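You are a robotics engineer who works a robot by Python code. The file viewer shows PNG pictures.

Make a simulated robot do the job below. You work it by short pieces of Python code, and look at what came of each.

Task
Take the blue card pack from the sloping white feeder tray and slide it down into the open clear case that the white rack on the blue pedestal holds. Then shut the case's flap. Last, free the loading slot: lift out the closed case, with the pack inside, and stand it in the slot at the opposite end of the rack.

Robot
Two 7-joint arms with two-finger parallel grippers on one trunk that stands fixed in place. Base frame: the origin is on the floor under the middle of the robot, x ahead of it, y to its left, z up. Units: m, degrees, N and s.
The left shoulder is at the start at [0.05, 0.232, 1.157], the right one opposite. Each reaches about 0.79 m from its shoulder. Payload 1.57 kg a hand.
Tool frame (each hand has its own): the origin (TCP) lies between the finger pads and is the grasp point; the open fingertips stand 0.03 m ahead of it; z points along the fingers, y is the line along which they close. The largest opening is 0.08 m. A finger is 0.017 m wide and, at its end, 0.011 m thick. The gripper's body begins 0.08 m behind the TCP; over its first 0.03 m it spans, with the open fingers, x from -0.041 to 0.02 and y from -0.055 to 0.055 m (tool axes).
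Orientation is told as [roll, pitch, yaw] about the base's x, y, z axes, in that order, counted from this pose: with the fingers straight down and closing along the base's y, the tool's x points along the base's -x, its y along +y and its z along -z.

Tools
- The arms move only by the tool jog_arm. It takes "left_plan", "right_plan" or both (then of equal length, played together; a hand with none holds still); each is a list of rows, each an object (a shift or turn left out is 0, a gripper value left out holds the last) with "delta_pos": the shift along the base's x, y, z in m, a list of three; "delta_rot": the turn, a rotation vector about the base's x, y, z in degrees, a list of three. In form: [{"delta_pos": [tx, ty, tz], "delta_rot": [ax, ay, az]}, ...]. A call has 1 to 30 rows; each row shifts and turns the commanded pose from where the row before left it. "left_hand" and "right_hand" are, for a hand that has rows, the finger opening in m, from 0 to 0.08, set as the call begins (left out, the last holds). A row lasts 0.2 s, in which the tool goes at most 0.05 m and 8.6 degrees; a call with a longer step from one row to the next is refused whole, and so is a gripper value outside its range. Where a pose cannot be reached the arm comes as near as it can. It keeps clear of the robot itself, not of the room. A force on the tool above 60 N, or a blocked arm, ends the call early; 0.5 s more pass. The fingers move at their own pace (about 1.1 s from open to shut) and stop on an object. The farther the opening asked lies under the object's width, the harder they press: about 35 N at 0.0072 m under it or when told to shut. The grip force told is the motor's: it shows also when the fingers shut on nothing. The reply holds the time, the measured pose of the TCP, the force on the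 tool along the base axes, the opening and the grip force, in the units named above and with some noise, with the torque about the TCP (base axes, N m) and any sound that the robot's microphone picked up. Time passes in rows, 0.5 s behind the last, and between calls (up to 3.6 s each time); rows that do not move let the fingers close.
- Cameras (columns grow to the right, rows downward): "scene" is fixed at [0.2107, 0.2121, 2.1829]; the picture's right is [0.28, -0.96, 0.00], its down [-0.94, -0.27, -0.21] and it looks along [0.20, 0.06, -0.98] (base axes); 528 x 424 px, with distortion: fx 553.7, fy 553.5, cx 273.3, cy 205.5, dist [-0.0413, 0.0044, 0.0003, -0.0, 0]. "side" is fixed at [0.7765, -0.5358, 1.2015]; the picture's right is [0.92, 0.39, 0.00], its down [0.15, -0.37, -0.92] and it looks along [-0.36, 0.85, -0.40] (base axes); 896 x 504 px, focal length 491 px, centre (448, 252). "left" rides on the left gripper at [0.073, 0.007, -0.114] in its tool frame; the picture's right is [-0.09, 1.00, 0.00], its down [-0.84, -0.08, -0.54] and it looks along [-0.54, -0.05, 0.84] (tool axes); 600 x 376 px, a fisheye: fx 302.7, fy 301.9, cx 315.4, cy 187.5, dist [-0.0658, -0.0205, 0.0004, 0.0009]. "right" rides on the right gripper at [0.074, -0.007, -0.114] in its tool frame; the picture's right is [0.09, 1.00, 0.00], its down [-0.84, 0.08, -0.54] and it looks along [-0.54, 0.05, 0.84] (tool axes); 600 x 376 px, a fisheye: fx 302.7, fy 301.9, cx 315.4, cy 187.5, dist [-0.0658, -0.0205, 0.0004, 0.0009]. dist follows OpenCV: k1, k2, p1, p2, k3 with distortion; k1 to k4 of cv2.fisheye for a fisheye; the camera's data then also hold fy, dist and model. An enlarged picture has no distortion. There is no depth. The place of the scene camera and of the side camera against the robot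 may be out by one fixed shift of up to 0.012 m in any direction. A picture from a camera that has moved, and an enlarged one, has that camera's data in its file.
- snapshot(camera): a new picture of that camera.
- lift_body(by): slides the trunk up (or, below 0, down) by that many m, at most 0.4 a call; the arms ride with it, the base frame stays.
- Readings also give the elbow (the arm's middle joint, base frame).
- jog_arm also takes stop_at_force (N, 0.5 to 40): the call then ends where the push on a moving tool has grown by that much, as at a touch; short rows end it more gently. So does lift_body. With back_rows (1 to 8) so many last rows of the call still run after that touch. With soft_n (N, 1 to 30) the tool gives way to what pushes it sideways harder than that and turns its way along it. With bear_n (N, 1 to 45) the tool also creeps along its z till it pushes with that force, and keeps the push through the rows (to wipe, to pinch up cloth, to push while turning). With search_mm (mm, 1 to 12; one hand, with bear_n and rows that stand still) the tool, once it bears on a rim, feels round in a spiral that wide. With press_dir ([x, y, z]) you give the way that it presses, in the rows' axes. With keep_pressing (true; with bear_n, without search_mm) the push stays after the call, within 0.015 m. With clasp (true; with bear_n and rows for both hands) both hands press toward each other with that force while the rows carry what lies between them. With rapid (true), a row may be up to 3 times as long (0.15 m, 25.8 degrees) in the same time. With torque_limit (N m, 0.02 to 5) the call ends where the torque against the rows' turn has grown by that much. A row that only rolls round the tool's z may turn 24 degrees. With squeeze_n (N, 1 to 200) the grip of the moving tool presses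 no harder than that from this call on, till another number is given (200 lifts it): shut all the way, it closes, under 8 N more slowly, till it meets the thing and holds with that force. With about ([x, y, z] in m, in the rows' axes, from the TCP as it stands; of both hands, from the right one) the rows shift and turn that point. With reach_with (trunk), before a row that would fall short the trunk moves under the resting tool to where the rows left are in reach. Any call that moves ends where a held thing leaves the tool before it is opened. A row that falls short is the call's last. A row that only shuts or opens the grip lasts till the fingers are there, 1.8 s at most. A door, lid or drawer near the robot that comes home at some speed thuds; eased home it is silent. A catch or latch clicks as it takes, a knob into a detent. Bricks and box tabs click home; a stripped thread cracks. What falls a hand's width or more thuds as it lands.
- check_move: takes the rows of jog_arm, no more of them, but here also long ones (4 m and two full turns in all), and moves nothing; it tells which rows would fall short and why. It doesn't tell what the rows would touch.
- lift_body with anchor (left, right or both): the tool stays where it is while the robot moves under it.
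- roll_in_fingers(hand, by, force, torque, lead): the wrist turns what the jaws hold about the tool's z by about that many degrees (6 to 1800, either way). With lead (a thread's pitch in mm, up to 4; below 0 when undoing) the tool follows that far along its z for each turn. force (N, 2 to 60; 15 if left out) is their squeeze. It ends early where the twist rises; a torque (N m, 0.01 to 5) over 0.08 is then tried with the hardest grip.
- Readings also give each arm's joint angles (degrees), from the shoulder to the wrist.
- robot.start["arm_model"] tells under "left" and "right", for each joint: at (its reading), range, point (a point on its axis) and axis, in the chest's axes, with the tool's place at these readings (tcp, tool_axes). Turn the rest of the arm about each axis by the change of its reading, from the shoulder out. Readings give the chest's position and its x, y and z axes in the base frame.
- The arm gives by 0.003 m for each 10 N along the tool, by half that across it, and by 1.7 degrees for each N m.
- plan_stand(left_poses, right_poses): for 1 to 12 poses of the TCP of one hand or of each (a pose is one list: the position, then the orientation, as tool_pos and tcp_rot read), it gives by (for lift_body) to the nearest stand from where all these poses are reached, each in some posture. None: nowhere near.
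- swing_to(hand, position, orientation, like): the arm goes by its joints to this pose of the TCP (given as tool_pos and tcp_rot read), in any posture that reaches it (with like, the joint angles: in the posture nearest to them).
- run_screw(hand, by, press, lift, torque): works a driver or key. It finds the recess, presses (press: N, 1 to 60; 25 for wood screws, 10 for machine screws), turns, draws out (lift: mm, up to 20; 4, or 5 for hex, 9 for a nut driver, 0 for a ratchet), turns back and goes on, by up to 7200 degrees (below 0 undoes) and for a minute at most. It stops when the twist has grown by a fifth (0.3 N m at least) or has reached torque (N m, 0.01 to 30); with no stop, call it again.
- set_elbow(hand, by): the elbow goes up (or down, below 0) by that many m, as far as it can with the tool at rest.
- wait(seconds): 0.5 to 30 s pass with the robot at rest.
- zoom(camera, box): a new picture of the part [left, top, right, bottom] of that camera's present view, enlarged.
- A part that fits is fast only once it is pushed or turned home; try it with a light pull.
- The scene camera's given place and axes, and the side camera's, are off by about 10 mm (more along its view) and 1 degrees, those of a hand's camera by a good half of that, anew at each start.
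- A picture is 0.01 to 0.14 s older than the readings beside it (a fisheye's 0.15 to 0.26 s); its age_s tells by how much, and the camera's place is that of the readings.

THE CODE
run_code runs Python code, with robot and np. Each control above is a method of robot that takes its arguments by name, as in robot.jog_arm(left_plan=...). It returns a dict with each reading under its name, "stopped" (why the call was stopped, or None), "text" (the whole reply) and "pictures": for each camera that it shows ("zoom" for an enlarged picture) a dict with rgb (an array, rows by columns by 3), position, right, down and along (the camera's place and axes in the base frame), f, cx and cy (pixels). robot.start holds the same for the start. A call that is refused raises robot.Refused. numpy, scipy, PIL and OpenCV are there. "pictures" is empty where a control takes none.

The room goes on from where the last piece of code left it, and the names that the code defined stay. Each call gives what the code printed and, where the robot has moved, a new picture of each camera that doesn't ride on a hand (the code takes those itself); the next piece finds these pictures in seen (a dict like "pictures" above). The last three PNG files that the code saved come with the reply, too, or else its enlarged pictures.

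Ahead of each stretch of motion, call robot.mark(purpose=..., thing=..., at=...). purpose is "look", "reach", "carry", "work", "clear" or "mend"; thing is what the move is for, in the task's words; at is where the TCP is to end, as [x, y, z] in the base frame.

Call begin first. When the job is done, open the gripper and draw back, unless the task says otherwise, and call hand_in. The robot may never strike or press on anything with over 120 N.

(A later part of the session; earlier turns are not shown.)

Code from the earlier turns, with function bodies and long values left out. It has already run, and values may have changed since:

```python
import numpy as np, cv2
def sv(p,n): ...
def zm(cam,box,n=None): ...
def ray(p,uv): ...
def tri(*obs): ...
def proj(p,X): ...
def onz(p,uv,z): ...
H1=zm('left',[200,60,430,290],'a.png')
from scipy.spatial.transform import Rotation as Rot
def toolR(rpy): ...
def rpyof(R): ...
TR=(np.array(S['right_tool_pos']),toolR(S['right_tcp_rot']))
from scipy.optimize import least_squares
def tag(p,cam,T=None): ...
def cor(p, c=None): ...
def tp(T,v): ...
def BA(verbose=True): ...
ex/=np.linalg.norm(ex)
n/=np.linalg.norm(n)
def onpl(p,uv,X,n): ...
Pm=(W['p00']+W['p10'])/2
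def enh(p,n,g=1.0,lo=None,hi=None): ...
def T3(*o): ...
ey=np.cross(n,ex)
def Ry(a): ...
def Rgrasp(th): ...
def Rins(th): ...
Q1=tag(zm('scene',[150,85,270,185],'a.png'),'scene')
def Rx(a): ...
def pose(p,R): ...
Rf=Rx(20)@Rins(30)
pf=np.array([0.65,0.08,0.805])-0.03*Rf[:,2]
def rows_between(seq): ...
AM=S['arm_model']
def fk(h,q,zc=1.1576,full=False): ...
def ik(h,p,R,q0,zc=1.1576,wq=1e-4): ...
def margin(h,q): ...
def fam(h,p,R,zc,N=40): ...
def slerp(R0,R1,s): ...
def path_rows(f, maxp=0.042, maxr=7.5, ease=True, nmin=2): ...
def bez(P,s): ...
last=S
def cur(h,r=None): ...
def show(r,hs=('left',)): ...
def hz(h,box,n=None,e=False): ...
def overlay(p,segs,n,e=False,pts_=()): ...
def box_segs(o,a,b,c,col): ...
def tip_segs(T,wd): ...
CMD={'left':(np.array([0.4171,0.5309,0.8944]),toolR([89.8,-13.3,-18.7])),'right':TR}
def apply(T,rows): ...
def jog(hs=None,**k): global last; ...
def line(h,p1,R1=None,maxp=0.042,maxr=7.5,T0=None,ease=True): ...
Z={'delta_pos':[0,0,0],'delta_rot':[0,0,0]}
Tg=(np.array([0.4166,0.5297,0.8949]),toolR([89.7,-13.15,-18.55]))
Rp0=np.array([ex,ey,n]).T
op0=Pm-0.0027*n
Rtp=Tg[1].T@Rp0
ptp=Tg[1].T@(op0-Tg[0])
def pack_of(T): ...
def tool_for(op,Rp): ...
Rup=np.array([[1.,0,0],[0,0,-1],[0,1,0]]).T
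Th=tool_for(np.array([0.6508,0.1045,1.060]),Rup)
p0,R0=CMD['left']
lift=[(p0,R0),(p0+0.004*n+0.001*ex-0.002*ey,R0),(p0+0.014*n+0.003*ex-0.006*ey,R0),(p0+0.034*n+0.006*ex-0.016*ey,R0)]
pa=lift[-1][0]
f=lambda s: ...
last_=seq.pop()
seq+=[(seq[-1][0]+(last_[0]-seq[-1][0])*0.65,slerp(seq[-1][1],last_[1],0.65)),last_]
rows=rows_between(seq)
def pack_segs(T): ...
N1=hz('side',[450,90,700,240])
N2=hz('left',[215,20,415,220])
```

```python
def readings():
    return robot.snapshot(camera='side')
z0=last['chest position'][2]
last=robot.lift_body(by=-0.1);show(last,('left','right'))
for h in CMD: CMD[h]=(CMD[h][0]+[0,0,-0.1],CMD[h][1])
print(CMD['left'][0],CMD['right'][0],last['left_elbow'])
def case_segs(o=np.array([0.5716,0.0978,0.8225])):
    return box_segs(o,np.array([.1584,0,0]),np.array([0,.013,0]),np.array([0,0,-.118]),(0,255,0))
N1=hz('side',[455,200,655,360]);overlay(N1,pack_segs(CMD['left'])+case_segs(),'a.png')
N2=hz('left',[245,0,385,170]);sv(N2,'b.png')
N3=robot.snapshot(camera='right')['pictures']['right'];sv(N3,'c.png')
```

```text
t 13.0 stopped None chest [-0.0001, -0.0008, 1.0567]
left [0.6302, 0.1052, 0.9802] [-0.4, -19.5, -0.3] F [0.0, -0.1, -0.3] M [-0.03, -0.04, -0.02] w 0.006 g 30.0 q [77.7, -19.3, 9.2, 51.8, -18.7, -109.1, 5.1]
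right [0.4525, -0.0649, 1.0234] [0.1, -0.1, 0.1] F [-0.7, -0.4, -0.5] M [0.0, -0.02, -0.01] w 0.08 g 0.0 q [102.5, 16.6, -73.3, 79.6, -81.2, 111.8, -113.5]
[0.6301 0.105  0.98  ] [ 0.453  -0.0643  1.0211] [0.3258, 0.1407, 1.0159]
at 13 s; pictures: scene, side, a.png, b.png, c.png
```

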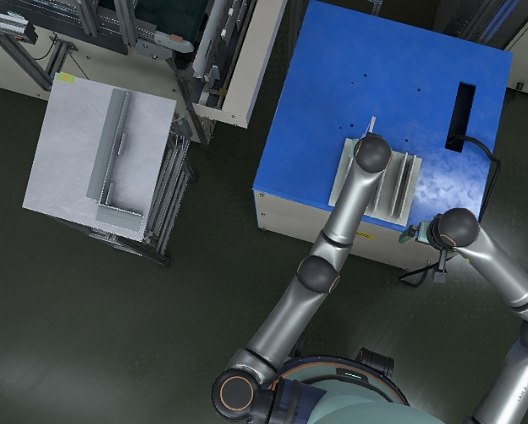

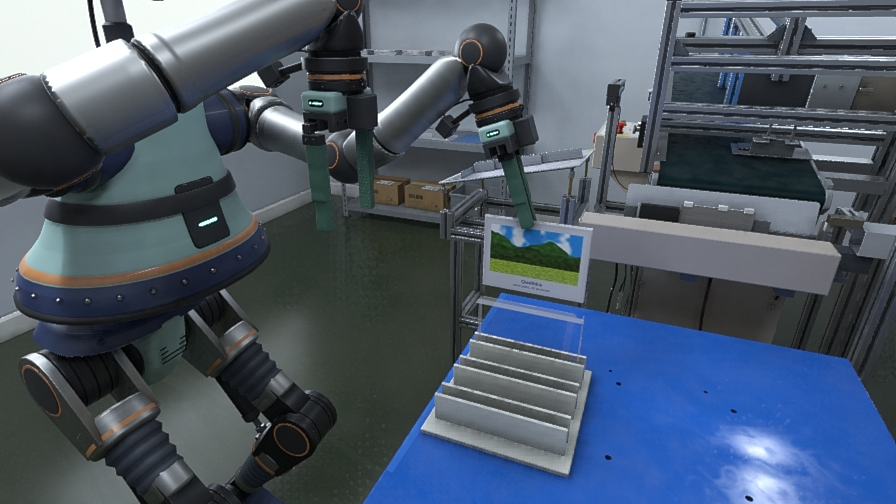

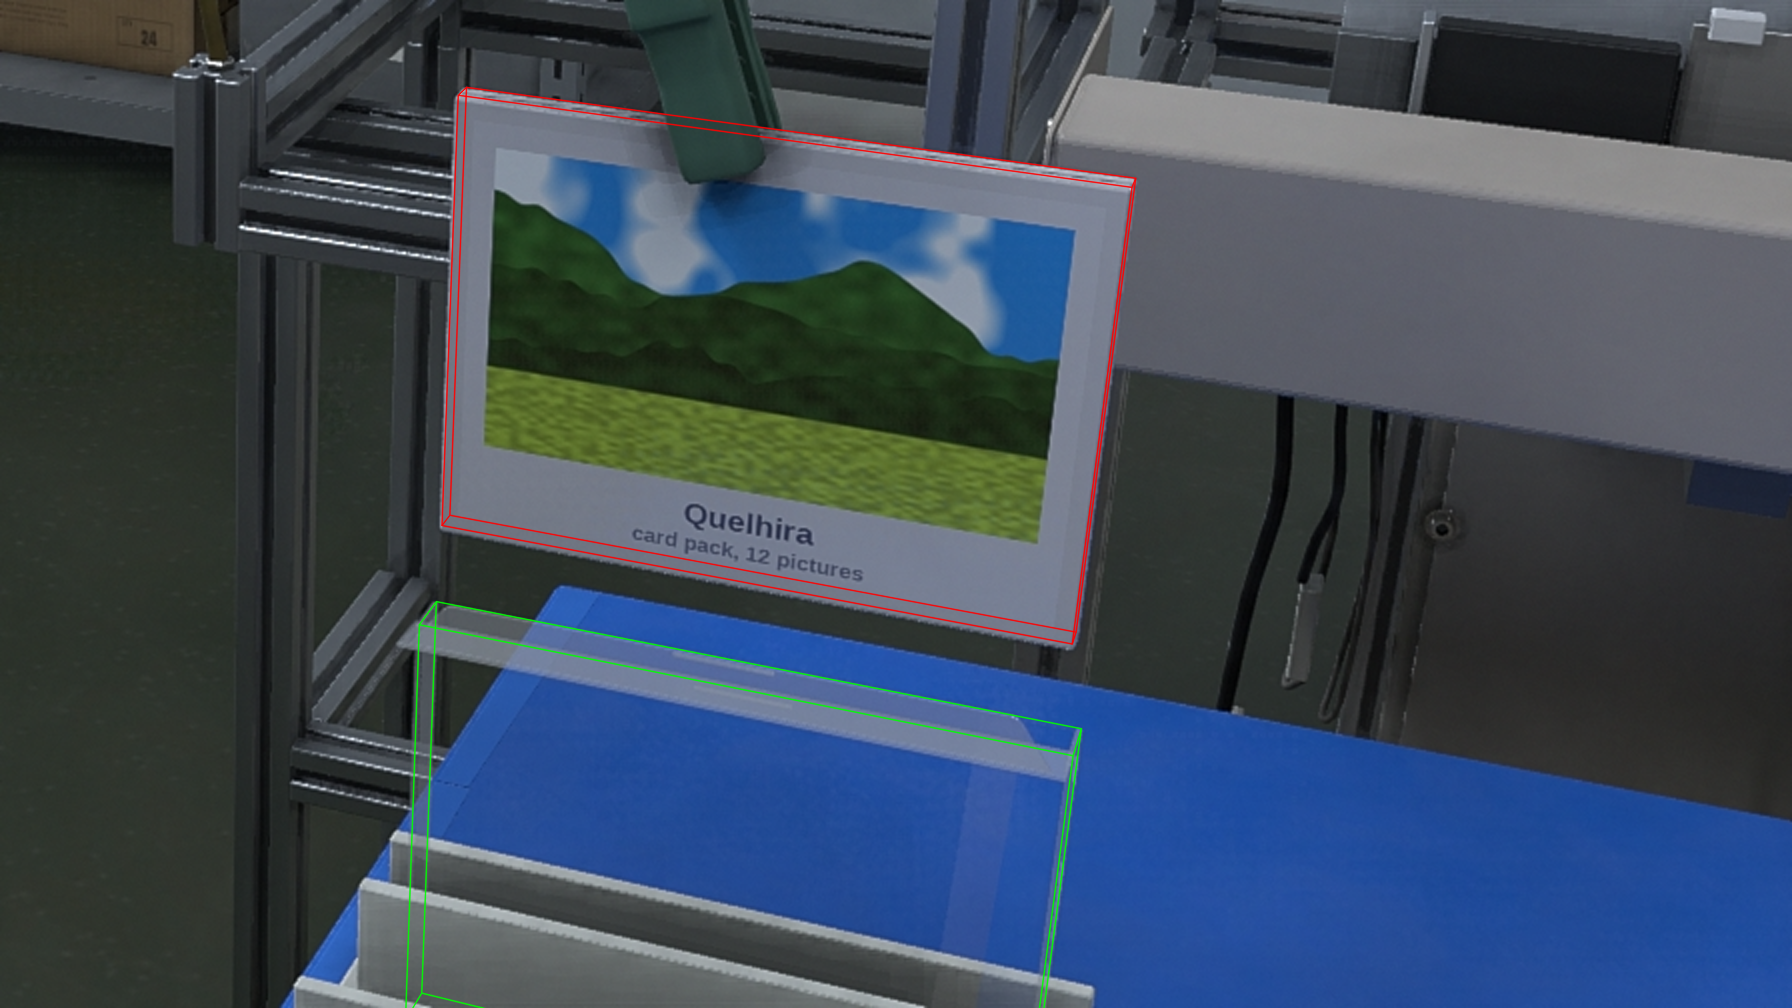

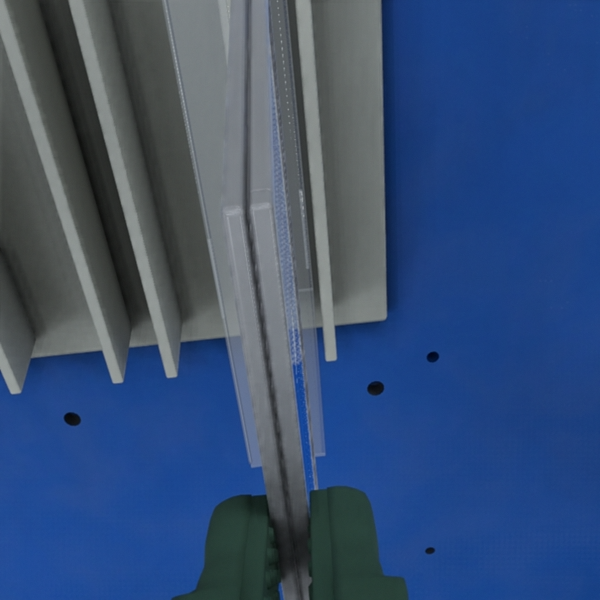

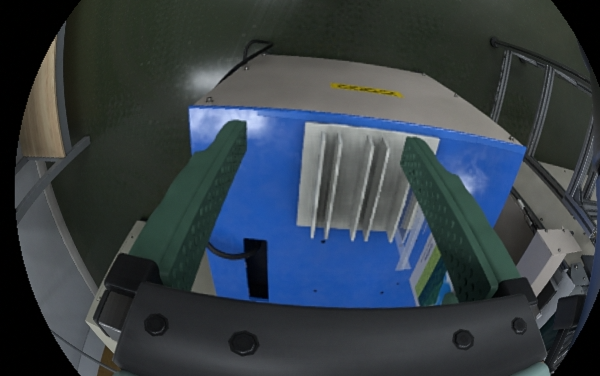

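```python
O1=hz('left',[255,0,345,60]);O2=hz('right',[385,225,445,295]);O3=hz('side',[465,265,615,349])
cs=case_segs();ps=pack_segs(CMD['left'])
overlay(O1,ps+cs,'a.png',True);overlay(O2,ps+cs,'b.png',True);enh(O1,'c.png')
```

```text
at 13 s; pictures: a.png, b.png, c.png
```

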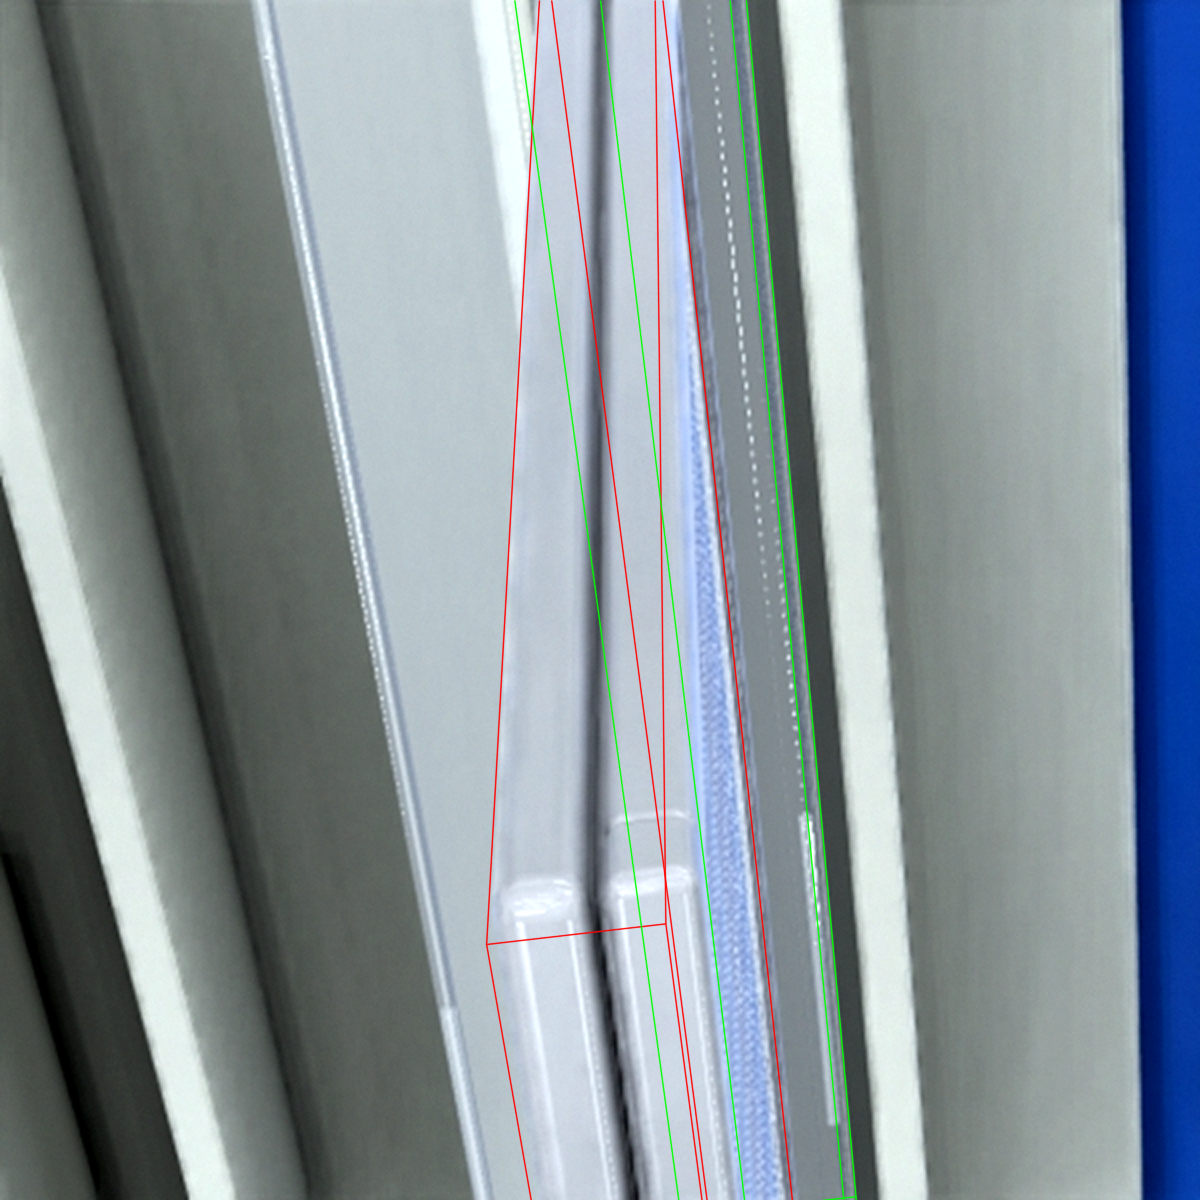

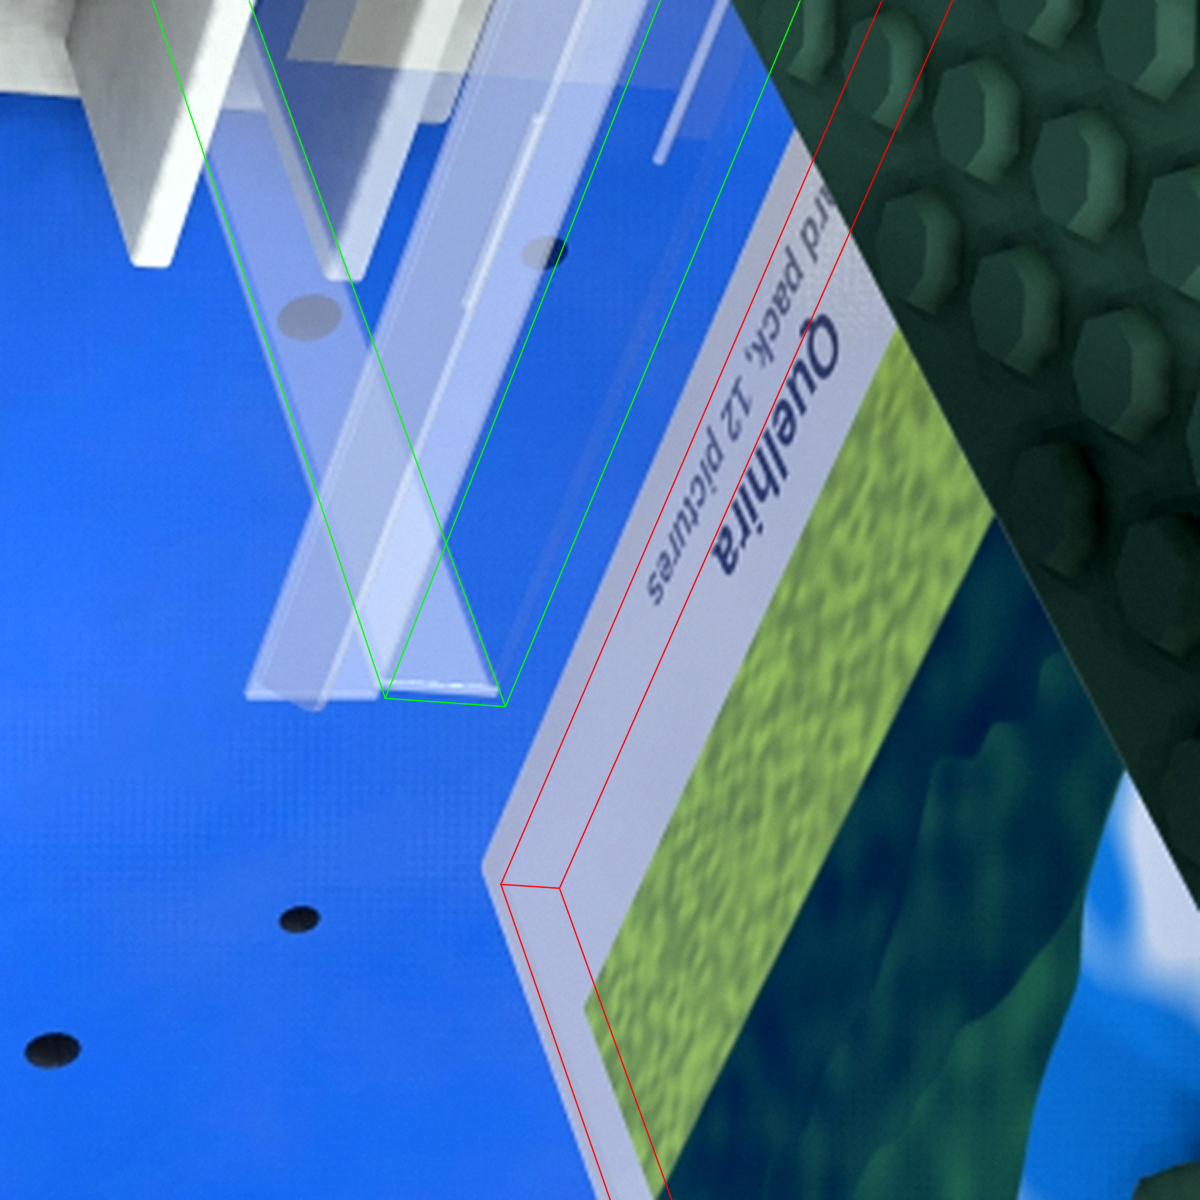

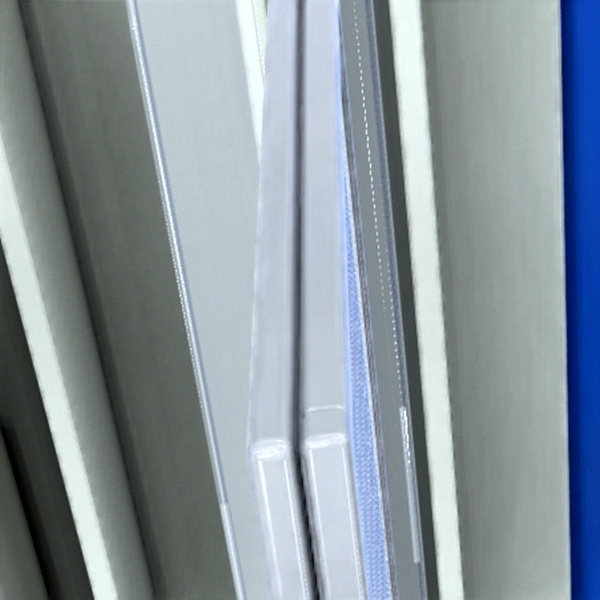

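```python
p0,R0=CMD['left']
rows=line('left',p0+[0.0003,0,-0.038],Rx(0.2)@R0,maxp=0.005,ease=False)
print(len(rows),robot.check_move(left_plan=line('left',p0+[0,0,-0.123]))['text'])
jog(left_plan=rows,stop_at_force=3)
cs=case_segs();ps=pack_segs(CMD['left'])
O1=hz('left',[255,0,365,130]);O3=hz('side',[465,250,625,350]);O2=hz('right',[385,215,455,295])
enh(O1,'a.png');sv(O3,'b.png');enh(O2,'c.png')
```

```text
8 every row is in reach
t 15.1 stopped None chest [-0.0005, -0.0007, 1.0586]
left [0.6283, 0.106, 0.9419] [-0.3, -19.5, -0.3] F [-0.2, -0.2, -1.5] M [-0.01, -0.01, 0.01] w 0.006 g 30.6 q [70.8, -16.4, 2.0, 55.9, -12.0, -107.6, 7.7]
  | left joints allow a turn about the tool's z of: [200.0, -170.0]
 cmd left [0.6304 0.105  0.942 ] [  0.19 -19.64  -0.35]
at 15 s; pictures: scene, side, a.png, b.png, c.png
```

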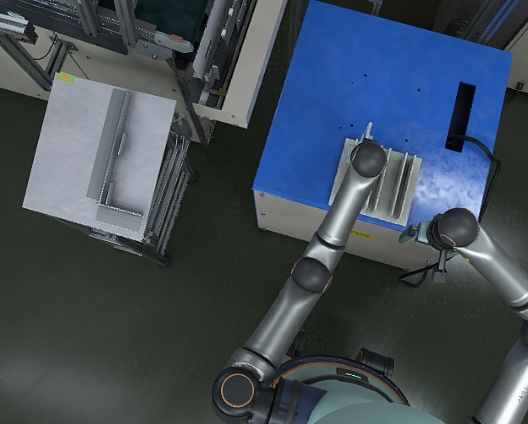

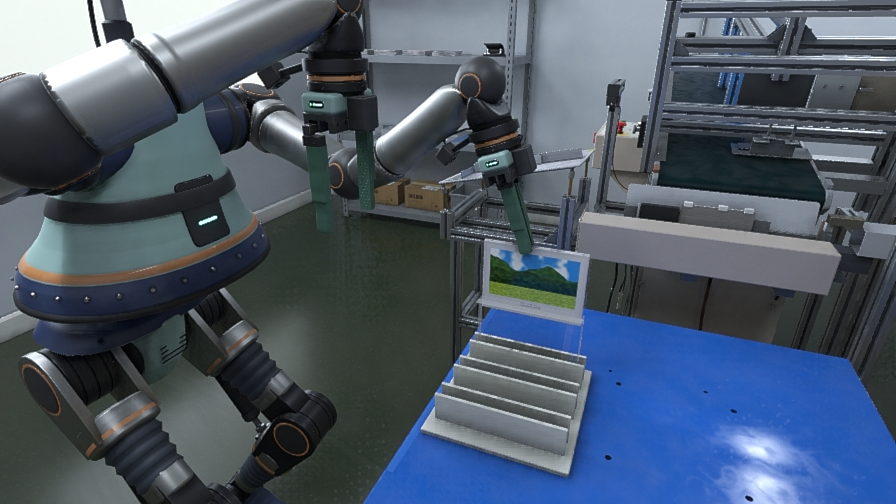

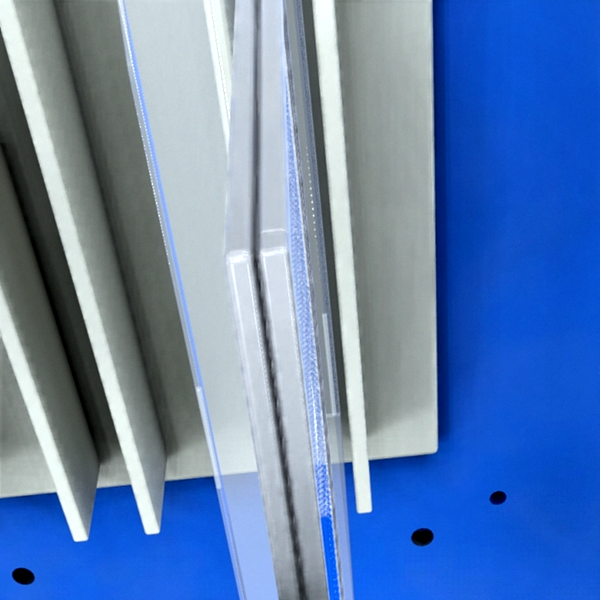

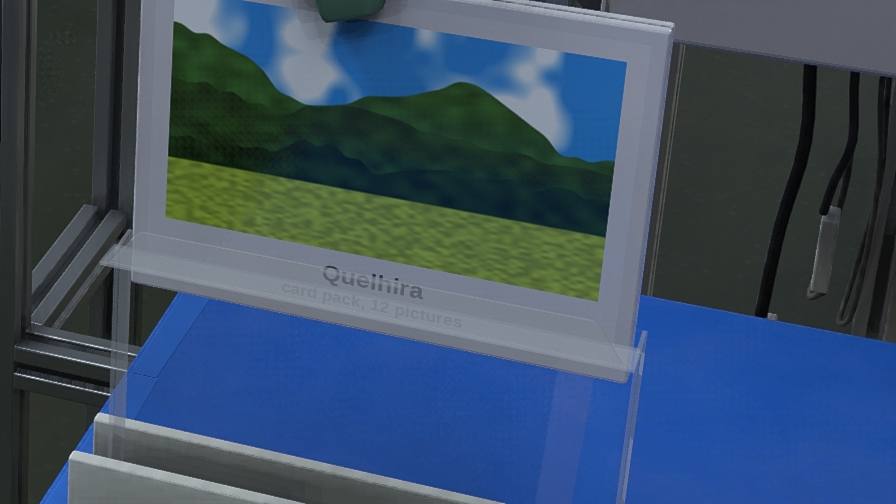

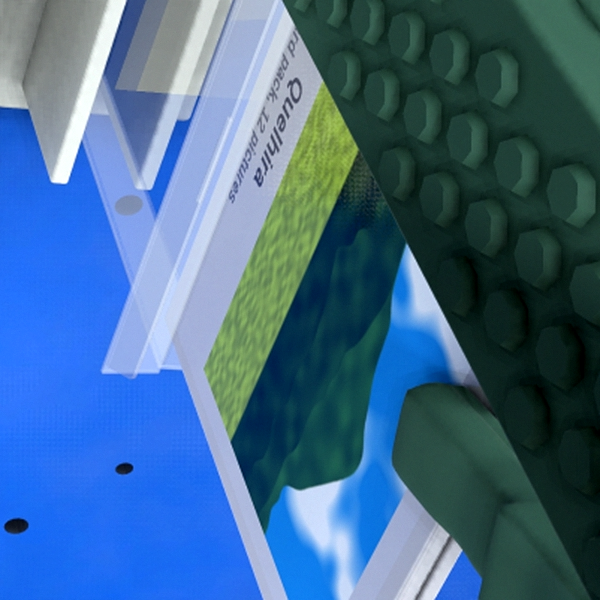

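```python
p0,R0=CMD['left']
rows=line('left',[p0[0],p0[1],0.858],maxp=0.005,ease=False)
jog(left_plan=rows,stop_at_force=3.5)
O1=hz('left',[245,20,385,180]);O3=hz('side',[465,270,625,370]);O2=hz('right',[385,200,455,290])
enh(O1,'a.png');sv(O3,'b.png');enh(O2,'c.png')
```

```text
t 18.9 stopped None chest [0.0001, -0.0004, 1.0584]
left [0.63, 0.1065, 0.8597] [-0.3, -19.5, -0.3] F [-0.5, -0.1, -0.7] M [0.01, 0.03, 0.02] w 0.006 g 30.3 q [60.0, -14.7, -1.9, 59.0, -9.7, -100.4, 9.0]
  | left joints allow a turn about the tool's z of: [210.0, -70.0]
 cmd left [0.6304 0.105  0.858 ] [  0.19 -19.64  -0.35]
at 19 s; pictures: scene, side, a.png, b.png, c.png
```

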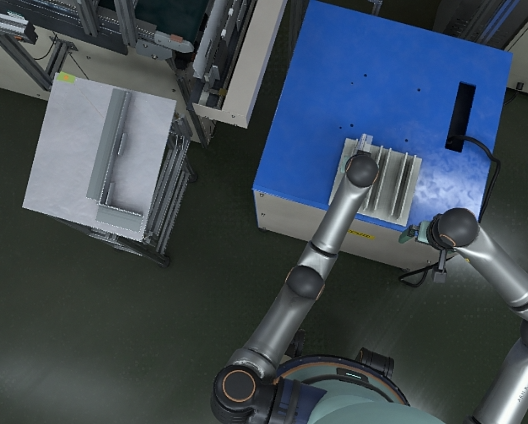

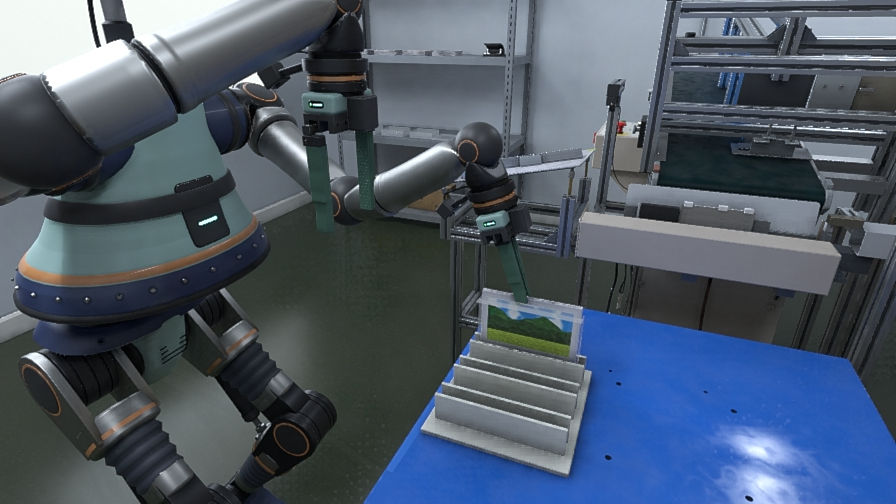

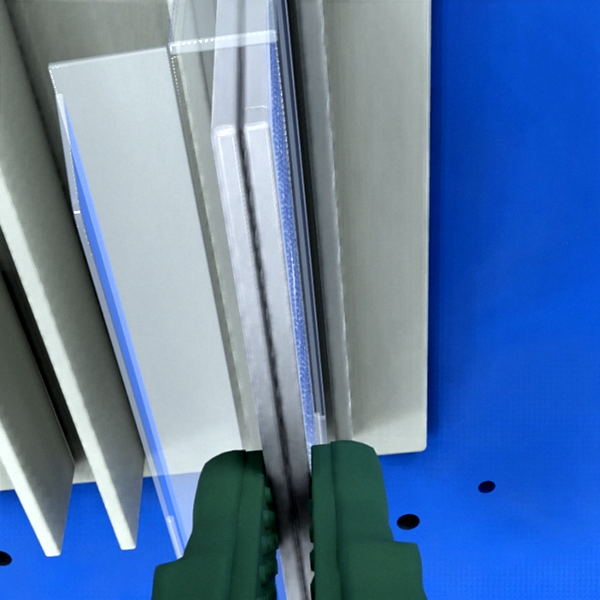

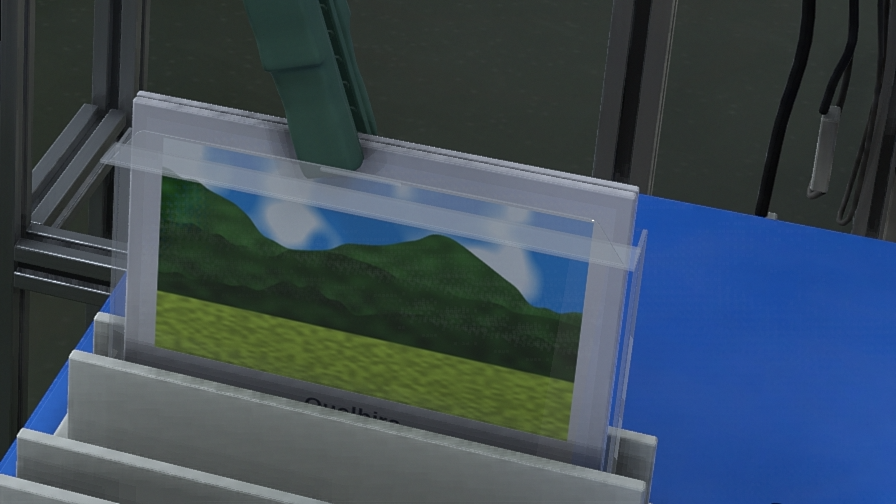

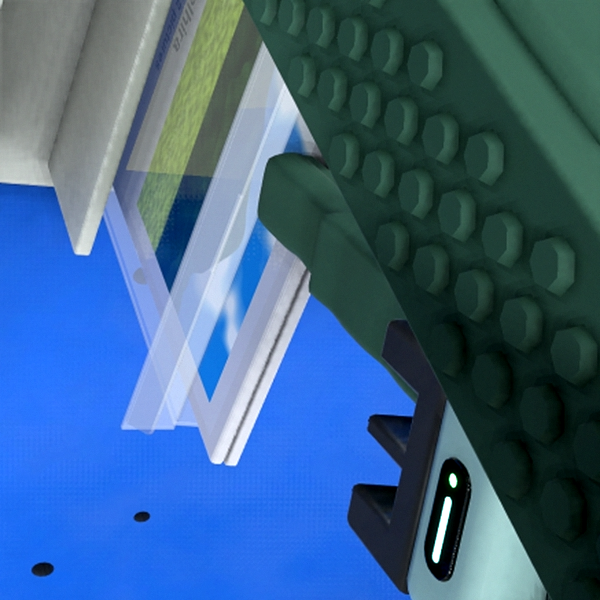

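```python
robot.mark(purpose='clear',thing='blue card pack',at=[0.630,0.105,0.858])
jog(left_plan=[Z,Z,Z],left_hand=0.013)
O1=hz('left',[245,20,385,180]);O3=hz('side',[465,270,625,370]);O2=hz('right',[385,200,455,290])
enh(O1,'a.png');sv(O3,'b.png');enh(O2,'c.png')
print(last['left_elbow'])
```

```text
t 19.9 stopped None chest [-0.0, -0.0004, 1.0584]
left [0.6301, 0.1062, 0.8598] [0.3, -19.4, -0.6] F [-1.5, -0.7, 0.6] M [0.03, 0.01, 0.0] w 0.0127 g 0.0 q [60.2, -14.8, -2.1, 58.5, -10.0, -100.4, 9.1]
  | left joints allow a turn about the tool's z of: [210.0, -70.0]
 cmd left [0.6304 0.105  0.858 ] [  0.19 -19.64  -0.35]
[0.3078, 0.1554, 0.9324]
at 20 s; pictures: scene, side, a.png, b.png, c.png
```

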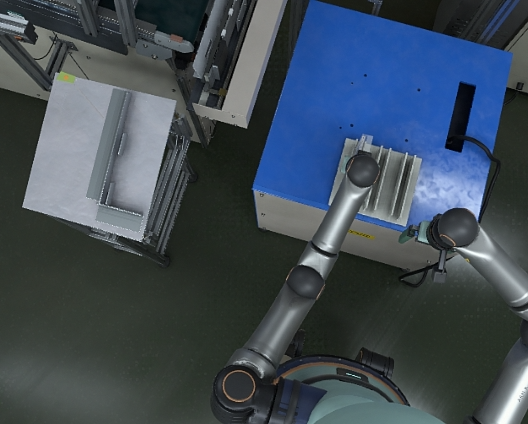

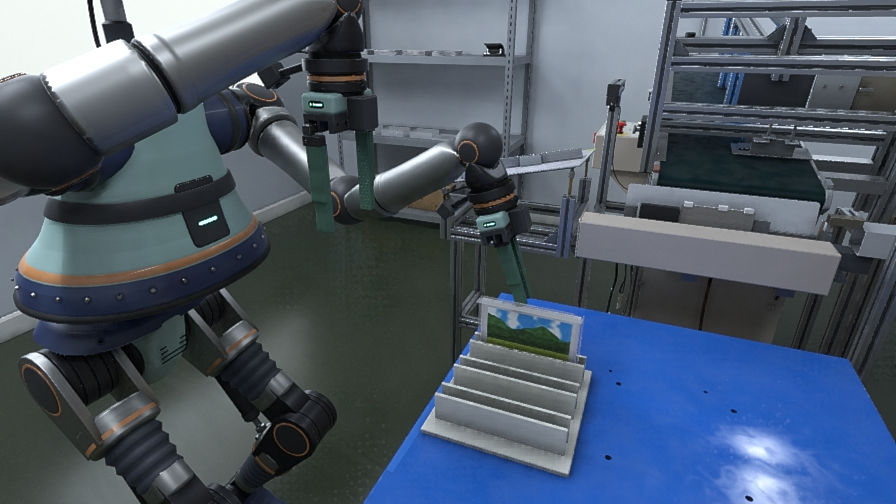

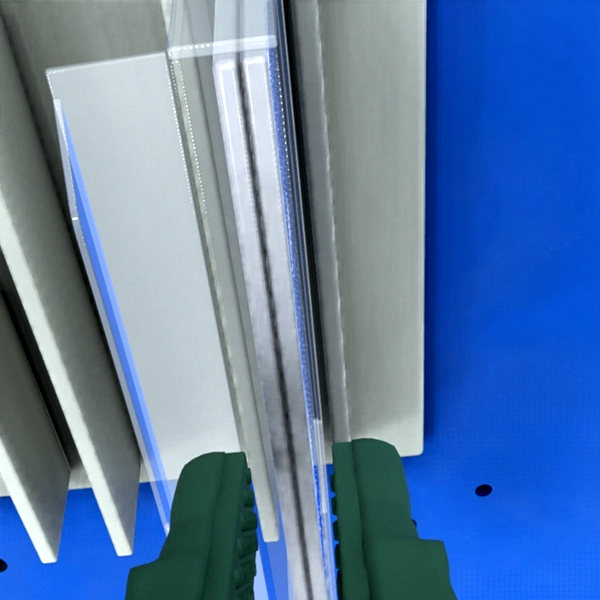

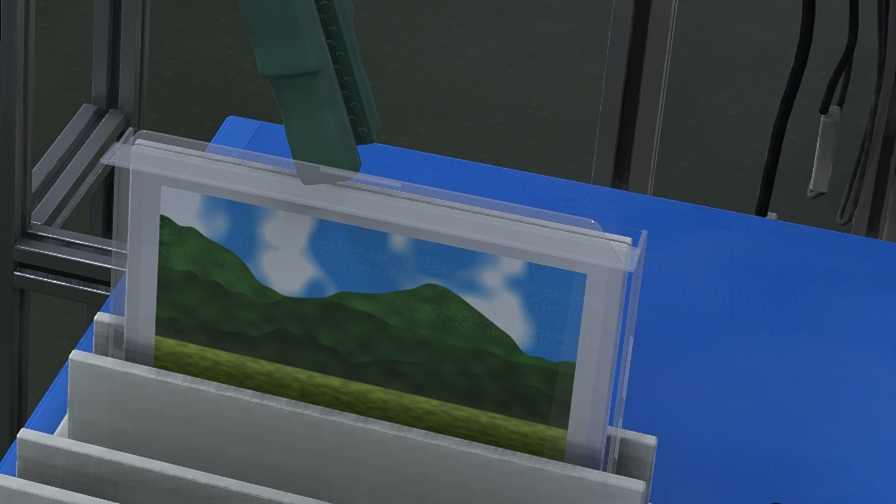

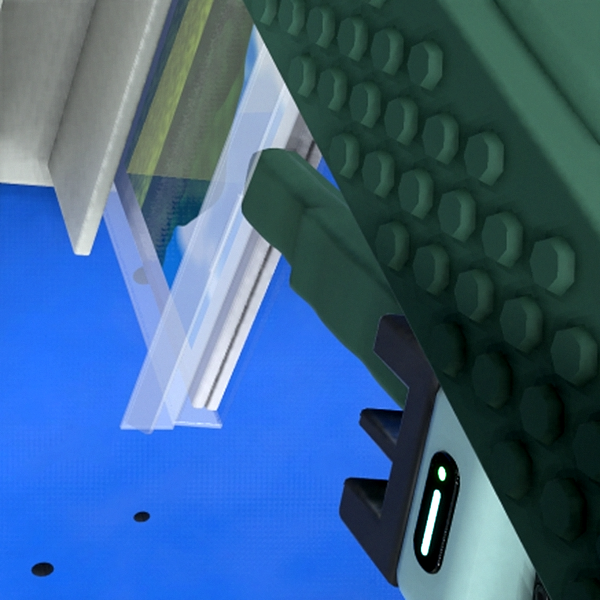

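```python
print('pack top xmax near',T3((O3,(628,243)),(O2,(193,406))))
print('pack top xmax far',T3((O3,(632,238)),(O2,(216,409))))
print('pack top xmin near',T3((O3,(132,144)),(O1,(215,60))))
print('pack top xmin far',T3((O3,(137,139)),(O1,(266,56))))
print('far xmax',T3((O3,(645,231)),(O2,(222,426))))
print('hinge xmax',T3((O3,(638,249)),(O2,(174,427))))
print('outer xmax',T3((O3,(633,269)),(O2,(121,429))))
print('outer xmin',T3((O3,(101,162)),(O1,(48,70))))
print('far xmin',T3((O3,(131,129)),(O1,(276,38))))
print('hinge xmin',T3((O3,(117,144)),(O1,(167,50))))
print('lip top',T3((O3,(137,132)),(O1,(76,218))))
U1=hz('side',[560,302,600,328]);enh(U1,'a.png')
U2=hz('side',[470,288,510,314]);enh(U2,'b.png')
U3=hz('left',[245,20,325,100]);enh(U3,'c.png')
```

```text
pack top xmax near (array([0.7253, 0.1012, 0.8203]), [2.1, 2.1])
pack top xmax far (array([0.726 , 0.1075, 0.8193]), [1.4, 1.4])
pack top xmin near (array([0.5744, 0.104 , 0.8206]), [0.3, 0.3])
pack top xmin far (array([0.5746, 0.1101, 0.8196]), [0.3, 0.3])
far xmax (array([0.7294, 0.1092, 0.8217]), [1.1, 1.1])
hinge xmax (array([0.7292, 0.0958, 0.8231]), [1.0, 1.0])
outer xmax (array([0.7297, 0.0815, 0.8247]), [1.1, 1.1])
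outer xmin (array([0.5715, 0.0839, 0.8242]), [0.1, 0.1])
far xmin (array([0.5719, 0.1117, 0.8217]), [0.2, 0.2])
hinge xmin (array([0.5715, 0.0985, 0.8229]), [0.0, 0.0])
lip top (array([0.583 , 0.0848, 0.8367]), [0.8, 0.8])
at 20 s; pictures: a.png, b.png, c.png
```

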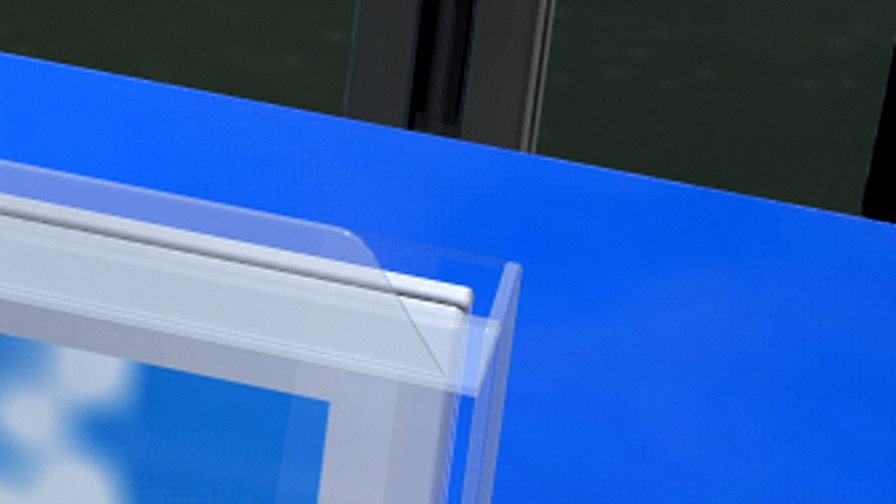

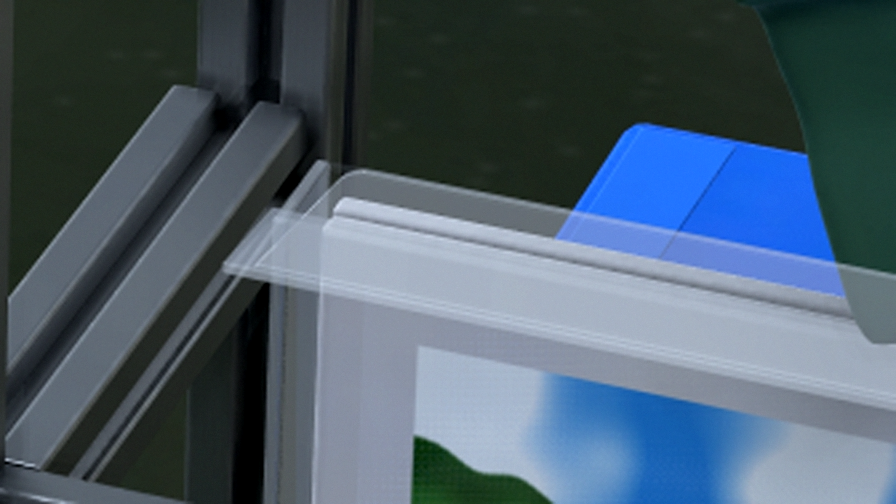

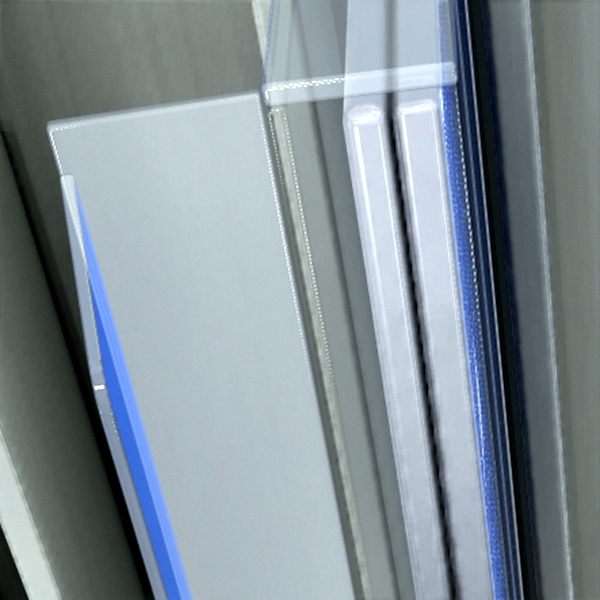

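```python
zc=1.058
qr=np.array([102.5,16.6,-73.3,79.6,-81.2,111.8,-113.5])
def best(h,p,R,q0,N=6):
    lo,hi=np.array(AM[h]['range']).T;mid=(lo+hi)/2
    q,e=ik(h,p,R,q0,zc)
    def r(q):
        a,b=fk(h,q,zc);m=np.minimum(q-lo,hi-q)
        return np.concatenate([(a-p)*1000,Rot.from_matrix(b@R.T).as_rotvec()*300,np.exp(-m/12)])
    s=least_squares(r,np.clip(q,lo+.1,hi-.1),bounds=(lo,hi),max_nfev=80)
    return s.x,np.linalg.norm(s.fun[:6])
for th in (50,55,60,65,70):
    Rh=Rins(th);ph=np.array([0.606,0.104,0.772])-0.03*Rh[:,2]
    for nm,d in (('pre',[-.05,0,.02]),('hold',[0,0,0]),('end',[0,-.14,0])):
        q,e=best('right',ph+d,Rh,np.array([95,0,-125,75,-145,75,-60.]));print(th,nm,q.round(0),round(e,1),'m',round(margin('right',q)),fk('right',q,zc,True)[2][3].round(2))
```

```text
50 pre [  86.   -9. -107.   77. -142.   77.  -79.] 0.0 m 14 [ 0.34 -0.17  1.03]
50 hold [  81.  -12. -107.   61. -144.   68.  -86.] 0.0 m 11 [ 0.33 -0.15  1.01]
50 end [  94.   11. -121.   89. -143.   61.  -74.] 0.0 m 21 [ 0.34 -0.27  1.07]
55 pre [  87.  -10. -112.   78. -146.   77.  -72.] 0.0 m 13 [ 0.34 -0.16  1.04]
55 hold [  83.  -13. -113.   63. -147.   67.  -78.] 0.0 m 10 [ 0.33 -0.15  1.01]
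55 end [  96.    8. -127.   91. -149.   62.  -64.] 0.0 m 15 [ 0.34 -0.26  1.07]
60 pre [  88.  -12. -117.   79. -149.   78.  -66.] 0.0 m 11 [ 0.33 -0.15  1.04]
60 hold [  84.  -14. -118.   64. -150.   68.  -71.] 0.0 m 9 [ 0.33 -0.14  1.02]
60 end [  97.    5. -132.   92. -154.   64.  -55.] 0.0 m 10 [ 0.34 -0.24  1.08]
65 pre [  88.  -15. -122.   79. -152.   80.  -60.] 0.0 m 8 [ 0.33 -0.14  1.04]
65 hold [  84.  -16. -124.   64. -153.   69.  -64.] 0.0 m 7 [ 0.33 -0.13  1.02]
65 end [  97.    2. -138.   92. -158.   67.  -47.] 0.0 m 6 [ 0.34 -0.23  1.08]
70 pre [  88.  -17. -126.   78. -155.   82.  -55.] 0.0 m 6 [ 0.33 -0.13  1.04]
70 hold [  84.  -18. -129.   64. -156.   71.  -58.] 0.0 m 5 [ 0.32 -0.12  1.02]
70 end [  97.   -2. -142.   91. -162.   71.  -41.] 0.0 m 2 [ 0.34 -0.21  1.08]
at 20 s; pictures: none, as the robot has not moved
```

```python
p0,R0=CMD['left']
p1=np.array([0.640,0.101,0.885]);R1=Rins(25)
f=lambda s:(bez([p0,p0+[0,0,0.02],p1],s),slerp(R0,R1,s**2))
robot.mark(purpose='clear',thing='blue card pack',at=[float(v) for v in p1])
jog(left_plan=rows_between(path_rows(f,maxp=0.012,maxr=4)),left_hand=0.0)
robot.mark(purpose='reach',thing="case's flap",at=[float(v) for v in p1])
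last=robot.set_elbow(hand='left',by=0.12);show(last);print(last['left_elbow'])
```

```text
t 21.1 stopped None chest [-0.0001, 0.0001, 1.0556]
left [0.6396, 0.1022, 0.8859] [0.1, -24.7, 0.1] F [0.3, -0.5, -0.5] M [0.02, 0.02, -0.01] w 0.0002 g 6.3 q [61.3, -13.4, -6.1, 61.4, -7.1, -99.5, 11.9]
  | left joints allow a turn about the tool's z of: [210.0, -70.0]
 cmd left [0.64  0.101 0.885] [ -0. -25.   0.]
t 23.6 stopped None chest [-0.0, -0.0004, 1.0541]
left [0.6397, 0.1023, 0.8858] [0.0, -24.7, 0.1] F [0.0, 0.1, 0.0] M [0.03, -0.02, 0.0] w 0.0002 g 5.8 q [81.6, 13.6, -68.6, 61.4, 56.1, -84.8, 43.3]
[0.3386, 0.2847, 1.0195]
at 24 s; pictures: scene, side
```

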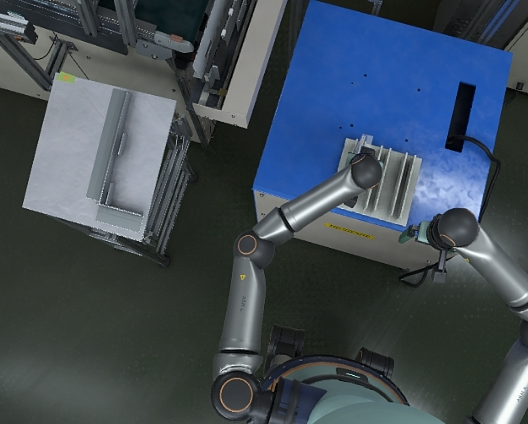

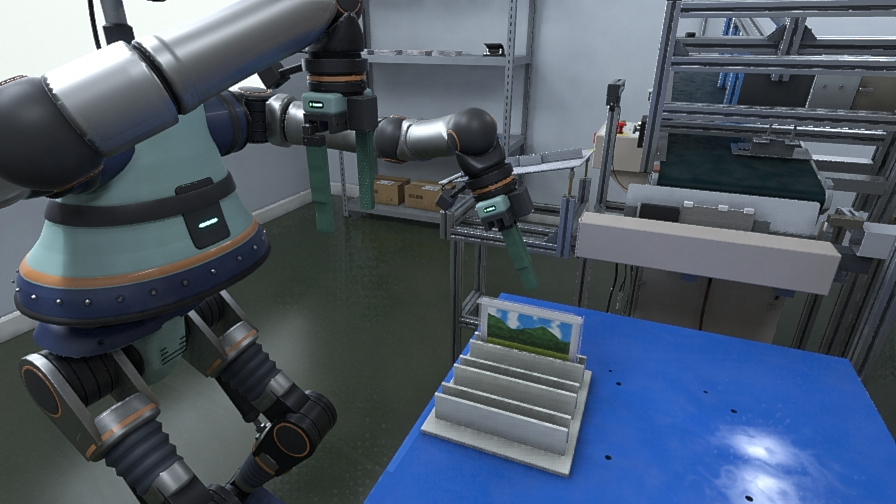

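```python
show(last,('right',))
CMD['left']=(np.array([0.6397,0.1022,0.8858]),toolR([0.05,-24.75,0.1]))
CMD['right']=((cur('right')[0]+[0.4525,-0.0649,1.0234])/2,toolR([0.1,-0.05,0.1]))
HY,HZ=0.0982,0.823
def Kpose(u,w,lam,th=30,xk=0.657):
    R=Rx(lam)@Rins(th);return (np.array([xk,HY+u,HZ+w])-R@[0.0085,0.011,0.03],R)
Rh=Rins(63);ph=np.array([0.599,0.1047,0.769])-0.03*Rh[:,2]
php=ph+[-0.05,0,0.008]
print(ph,php)
pr0,Rr0=CMD['right']
fr=lambda s:(bez([pr0,[0.45,-0.02,0.90],php+[-0.04,-0.01,0.02],php],s),slerp(Rr0,Rh,min(1,s*1.1)))
seqR=path_rows(fr,maxp=0.036,maxr=7)
N=len(seqR)-1
Tready=Kpose(-0.0265,0.020,25)
pl0,Rl0=CMD['left']
def fl(s): return (bez([pl0,[0.645,0.06,0.885],Tready[0]],s),slerp(Rl0,Tready[1],s))
k=7
seqL=[CMD['left']]*(N-k)+[fl((1-np.cos(np.pi*i/k))/2) for i in range(k+1)]
print(N,len(seqL))
restL=[Tready,Kpose(-.009,-.017,25),Kpose(-.009,.003,25),Kpose(-.003,.008,22),Kpose(.01,.008,8),Kpose(.022,.008,-2),Kpose(.022,.001,-2),Kpose(.022,.04,-2)]
restR=[(ph,Rh)]*len(restL)
r=robot.check_move(left_plan=rows_between(seqL+restL),right_plan=rows_between(seqR+restR));print(r['text'])
Laway=(np.array([0.56,0.26,0.98]),Rins(20))
restL2=[restL[-1],Laway,Laway,Laway,Laway,Laway];restR2=[(ph,Rh),(ph,Rh),(ph+[0,0,.06],Rh),(ph+[0,-.14,.06],Rh),(ph+[0,-.14,0],Rh),(ph+[-.08,-.14,.05],Rh)]
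r=robot.check_move(left_plan=rows_between(seqL+restL2),right_plan=rows_between(seqR+restR2));print(r['text'])
for T in seqR[::2]: print(T[0],'wrist',tp(T,[0,0,-.21]).round(3),'cam',tp(T,[.074,0,-.114]).round(3),'tip',tp(T,[0,0,.03]).round(3))
```

```text
t 23.6 stopped None chest [-0.0, -0.0004, 1.0541]
right [0.4533, -0.0631, 1.0224] [0.1, 0.0, 0.1] F [0.4, 0.0, 0.6] M [0.04, 0.04, -0.01] w 0.08 g 0.0 q [102.6, 16.5, -73.3, 79.5, -81.1, 111.9, -113.5]
[0.5723 0.1047 0.7826] [0.5223 0.1047 0.7906]
11 12
every row is in reach
every row is in reach
[ 0.4529 -0.064   1.0229] wrist [ 0.453 -0.064  1.233] cam [ 0.379 -0.064  1.137] tip [ 0.453 -0.064  0.993]
[ 0.4536 -0.043   0.9755] wrist [ 0.42  -0.043  1.183] cam [ 0.362 -0.043  1.076] tip [ 0.458 -0.043  0.946]
[ 0.4599 -0.0064  0.9172] wrist [ 0.381 -0.007  1.112] cam [ 0.349 -0.007  0.995] tip [ 0.471 -0.006  0.889]
[0.4723 0.0353 0.8656] wrist [0.351 0.035 1.037] cam [0.346 0.035 0.916] tip [0.49  0.035 0.841]
[0.4896 0.073  0.8255] wrist [0.331 0.073 0.964] cam [0.355 0.073 0.845] tip [0.512 0.073 0.806]
[0.5104 0.0987 0.7987] wrist [0.324 0.099 0.896] cam [0.375 0.099 0.786] tip [0.537 0.099 0.785]
at 24 s; pictures: scene, side
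```

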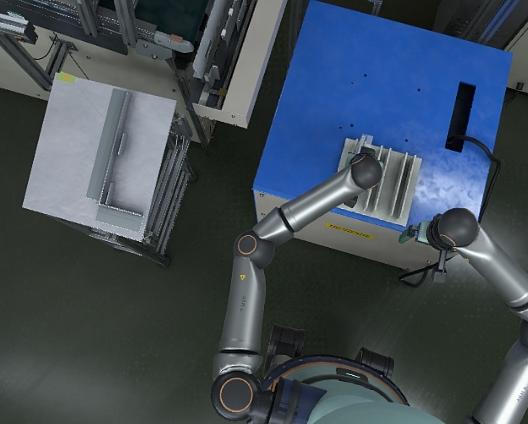

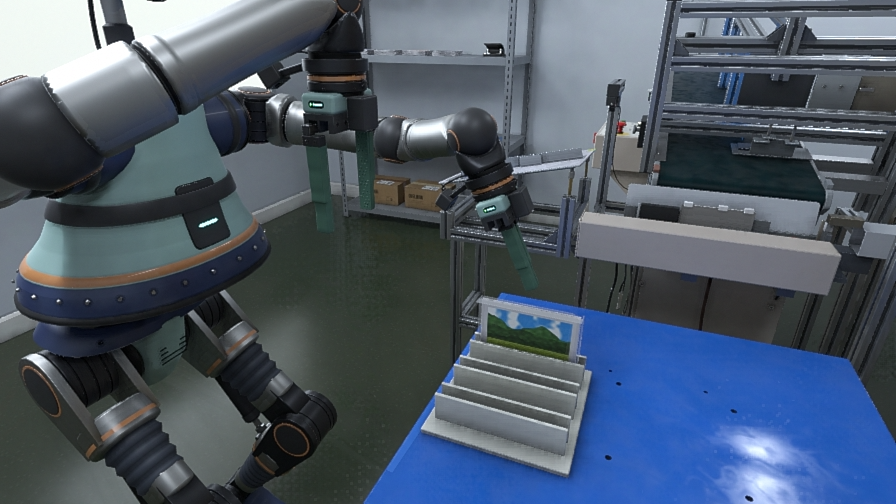

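```python
cl=[]
for T in seqL:
    for y in np.linspace(-.011,.011,5):
        P=tp(T,[.0085,y,.03]);cl.append(np.hypot(P[1]-0.0845,P[2]-0.837))
print('min clearance to lip',min(cl));assert min(cl)>0.006
robot.mark(purpose='reach',thing='clear case',at=[float(v) for v in ph])
jog(left_plan=rows_between(seqL),right_plan=rows_between(seqR),right_hand=0.036)
V1=hz('right',[215,20,415,220]);overlay(V1,case_segs(np.array([0.5716,0.0982,0.8225]))+tip_segs(cur('right'),0.036),'a.png')
V2=hz('left',[215,20,415,220],'b.png')
V3=hz('side',[400,220,640,400],'c.png')
```

```text
min clearance to lip 0.014136477637657853
t 26.3 stopped None chest [-0.0004, 0.0001, 1.0532]
left [0.6487, 0.0489, 0.8662] [28.1, -27.1, -13.8] F [-0.3, -1.0, -0.7] M [-0.01, 0.01, 0.01] w 0.0002 g 6.5 q [84.5, -8.2, -82.4, 40.1, 42.0, -87.0, 41.6]
right [0.5209, 0.1056, 0.7887] [0.4, -63.2, -0.6] F [-0.6, 0.3, 0.2] M [0.03, -0.02, 0.0] w 0.0365 g 0.0 q [85.2, -13.8, -119.2, 78.8, -153.7, 80.6, -62.6]
  | left joints allow a turn about the tool's z of: [220.0, -140.0]
  | right joints allow a turn about the tool's z of: [240.0, -120.0]
 cmd left [0.6494 0.049  0.8657] [ 28.3  -26.95 -13.71]
 cmd right [0.5223 0.1047 0.7906] [  0. -63.   0.]
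at 26 s; pictures: scene, side, a.png, b.png, c.png
```

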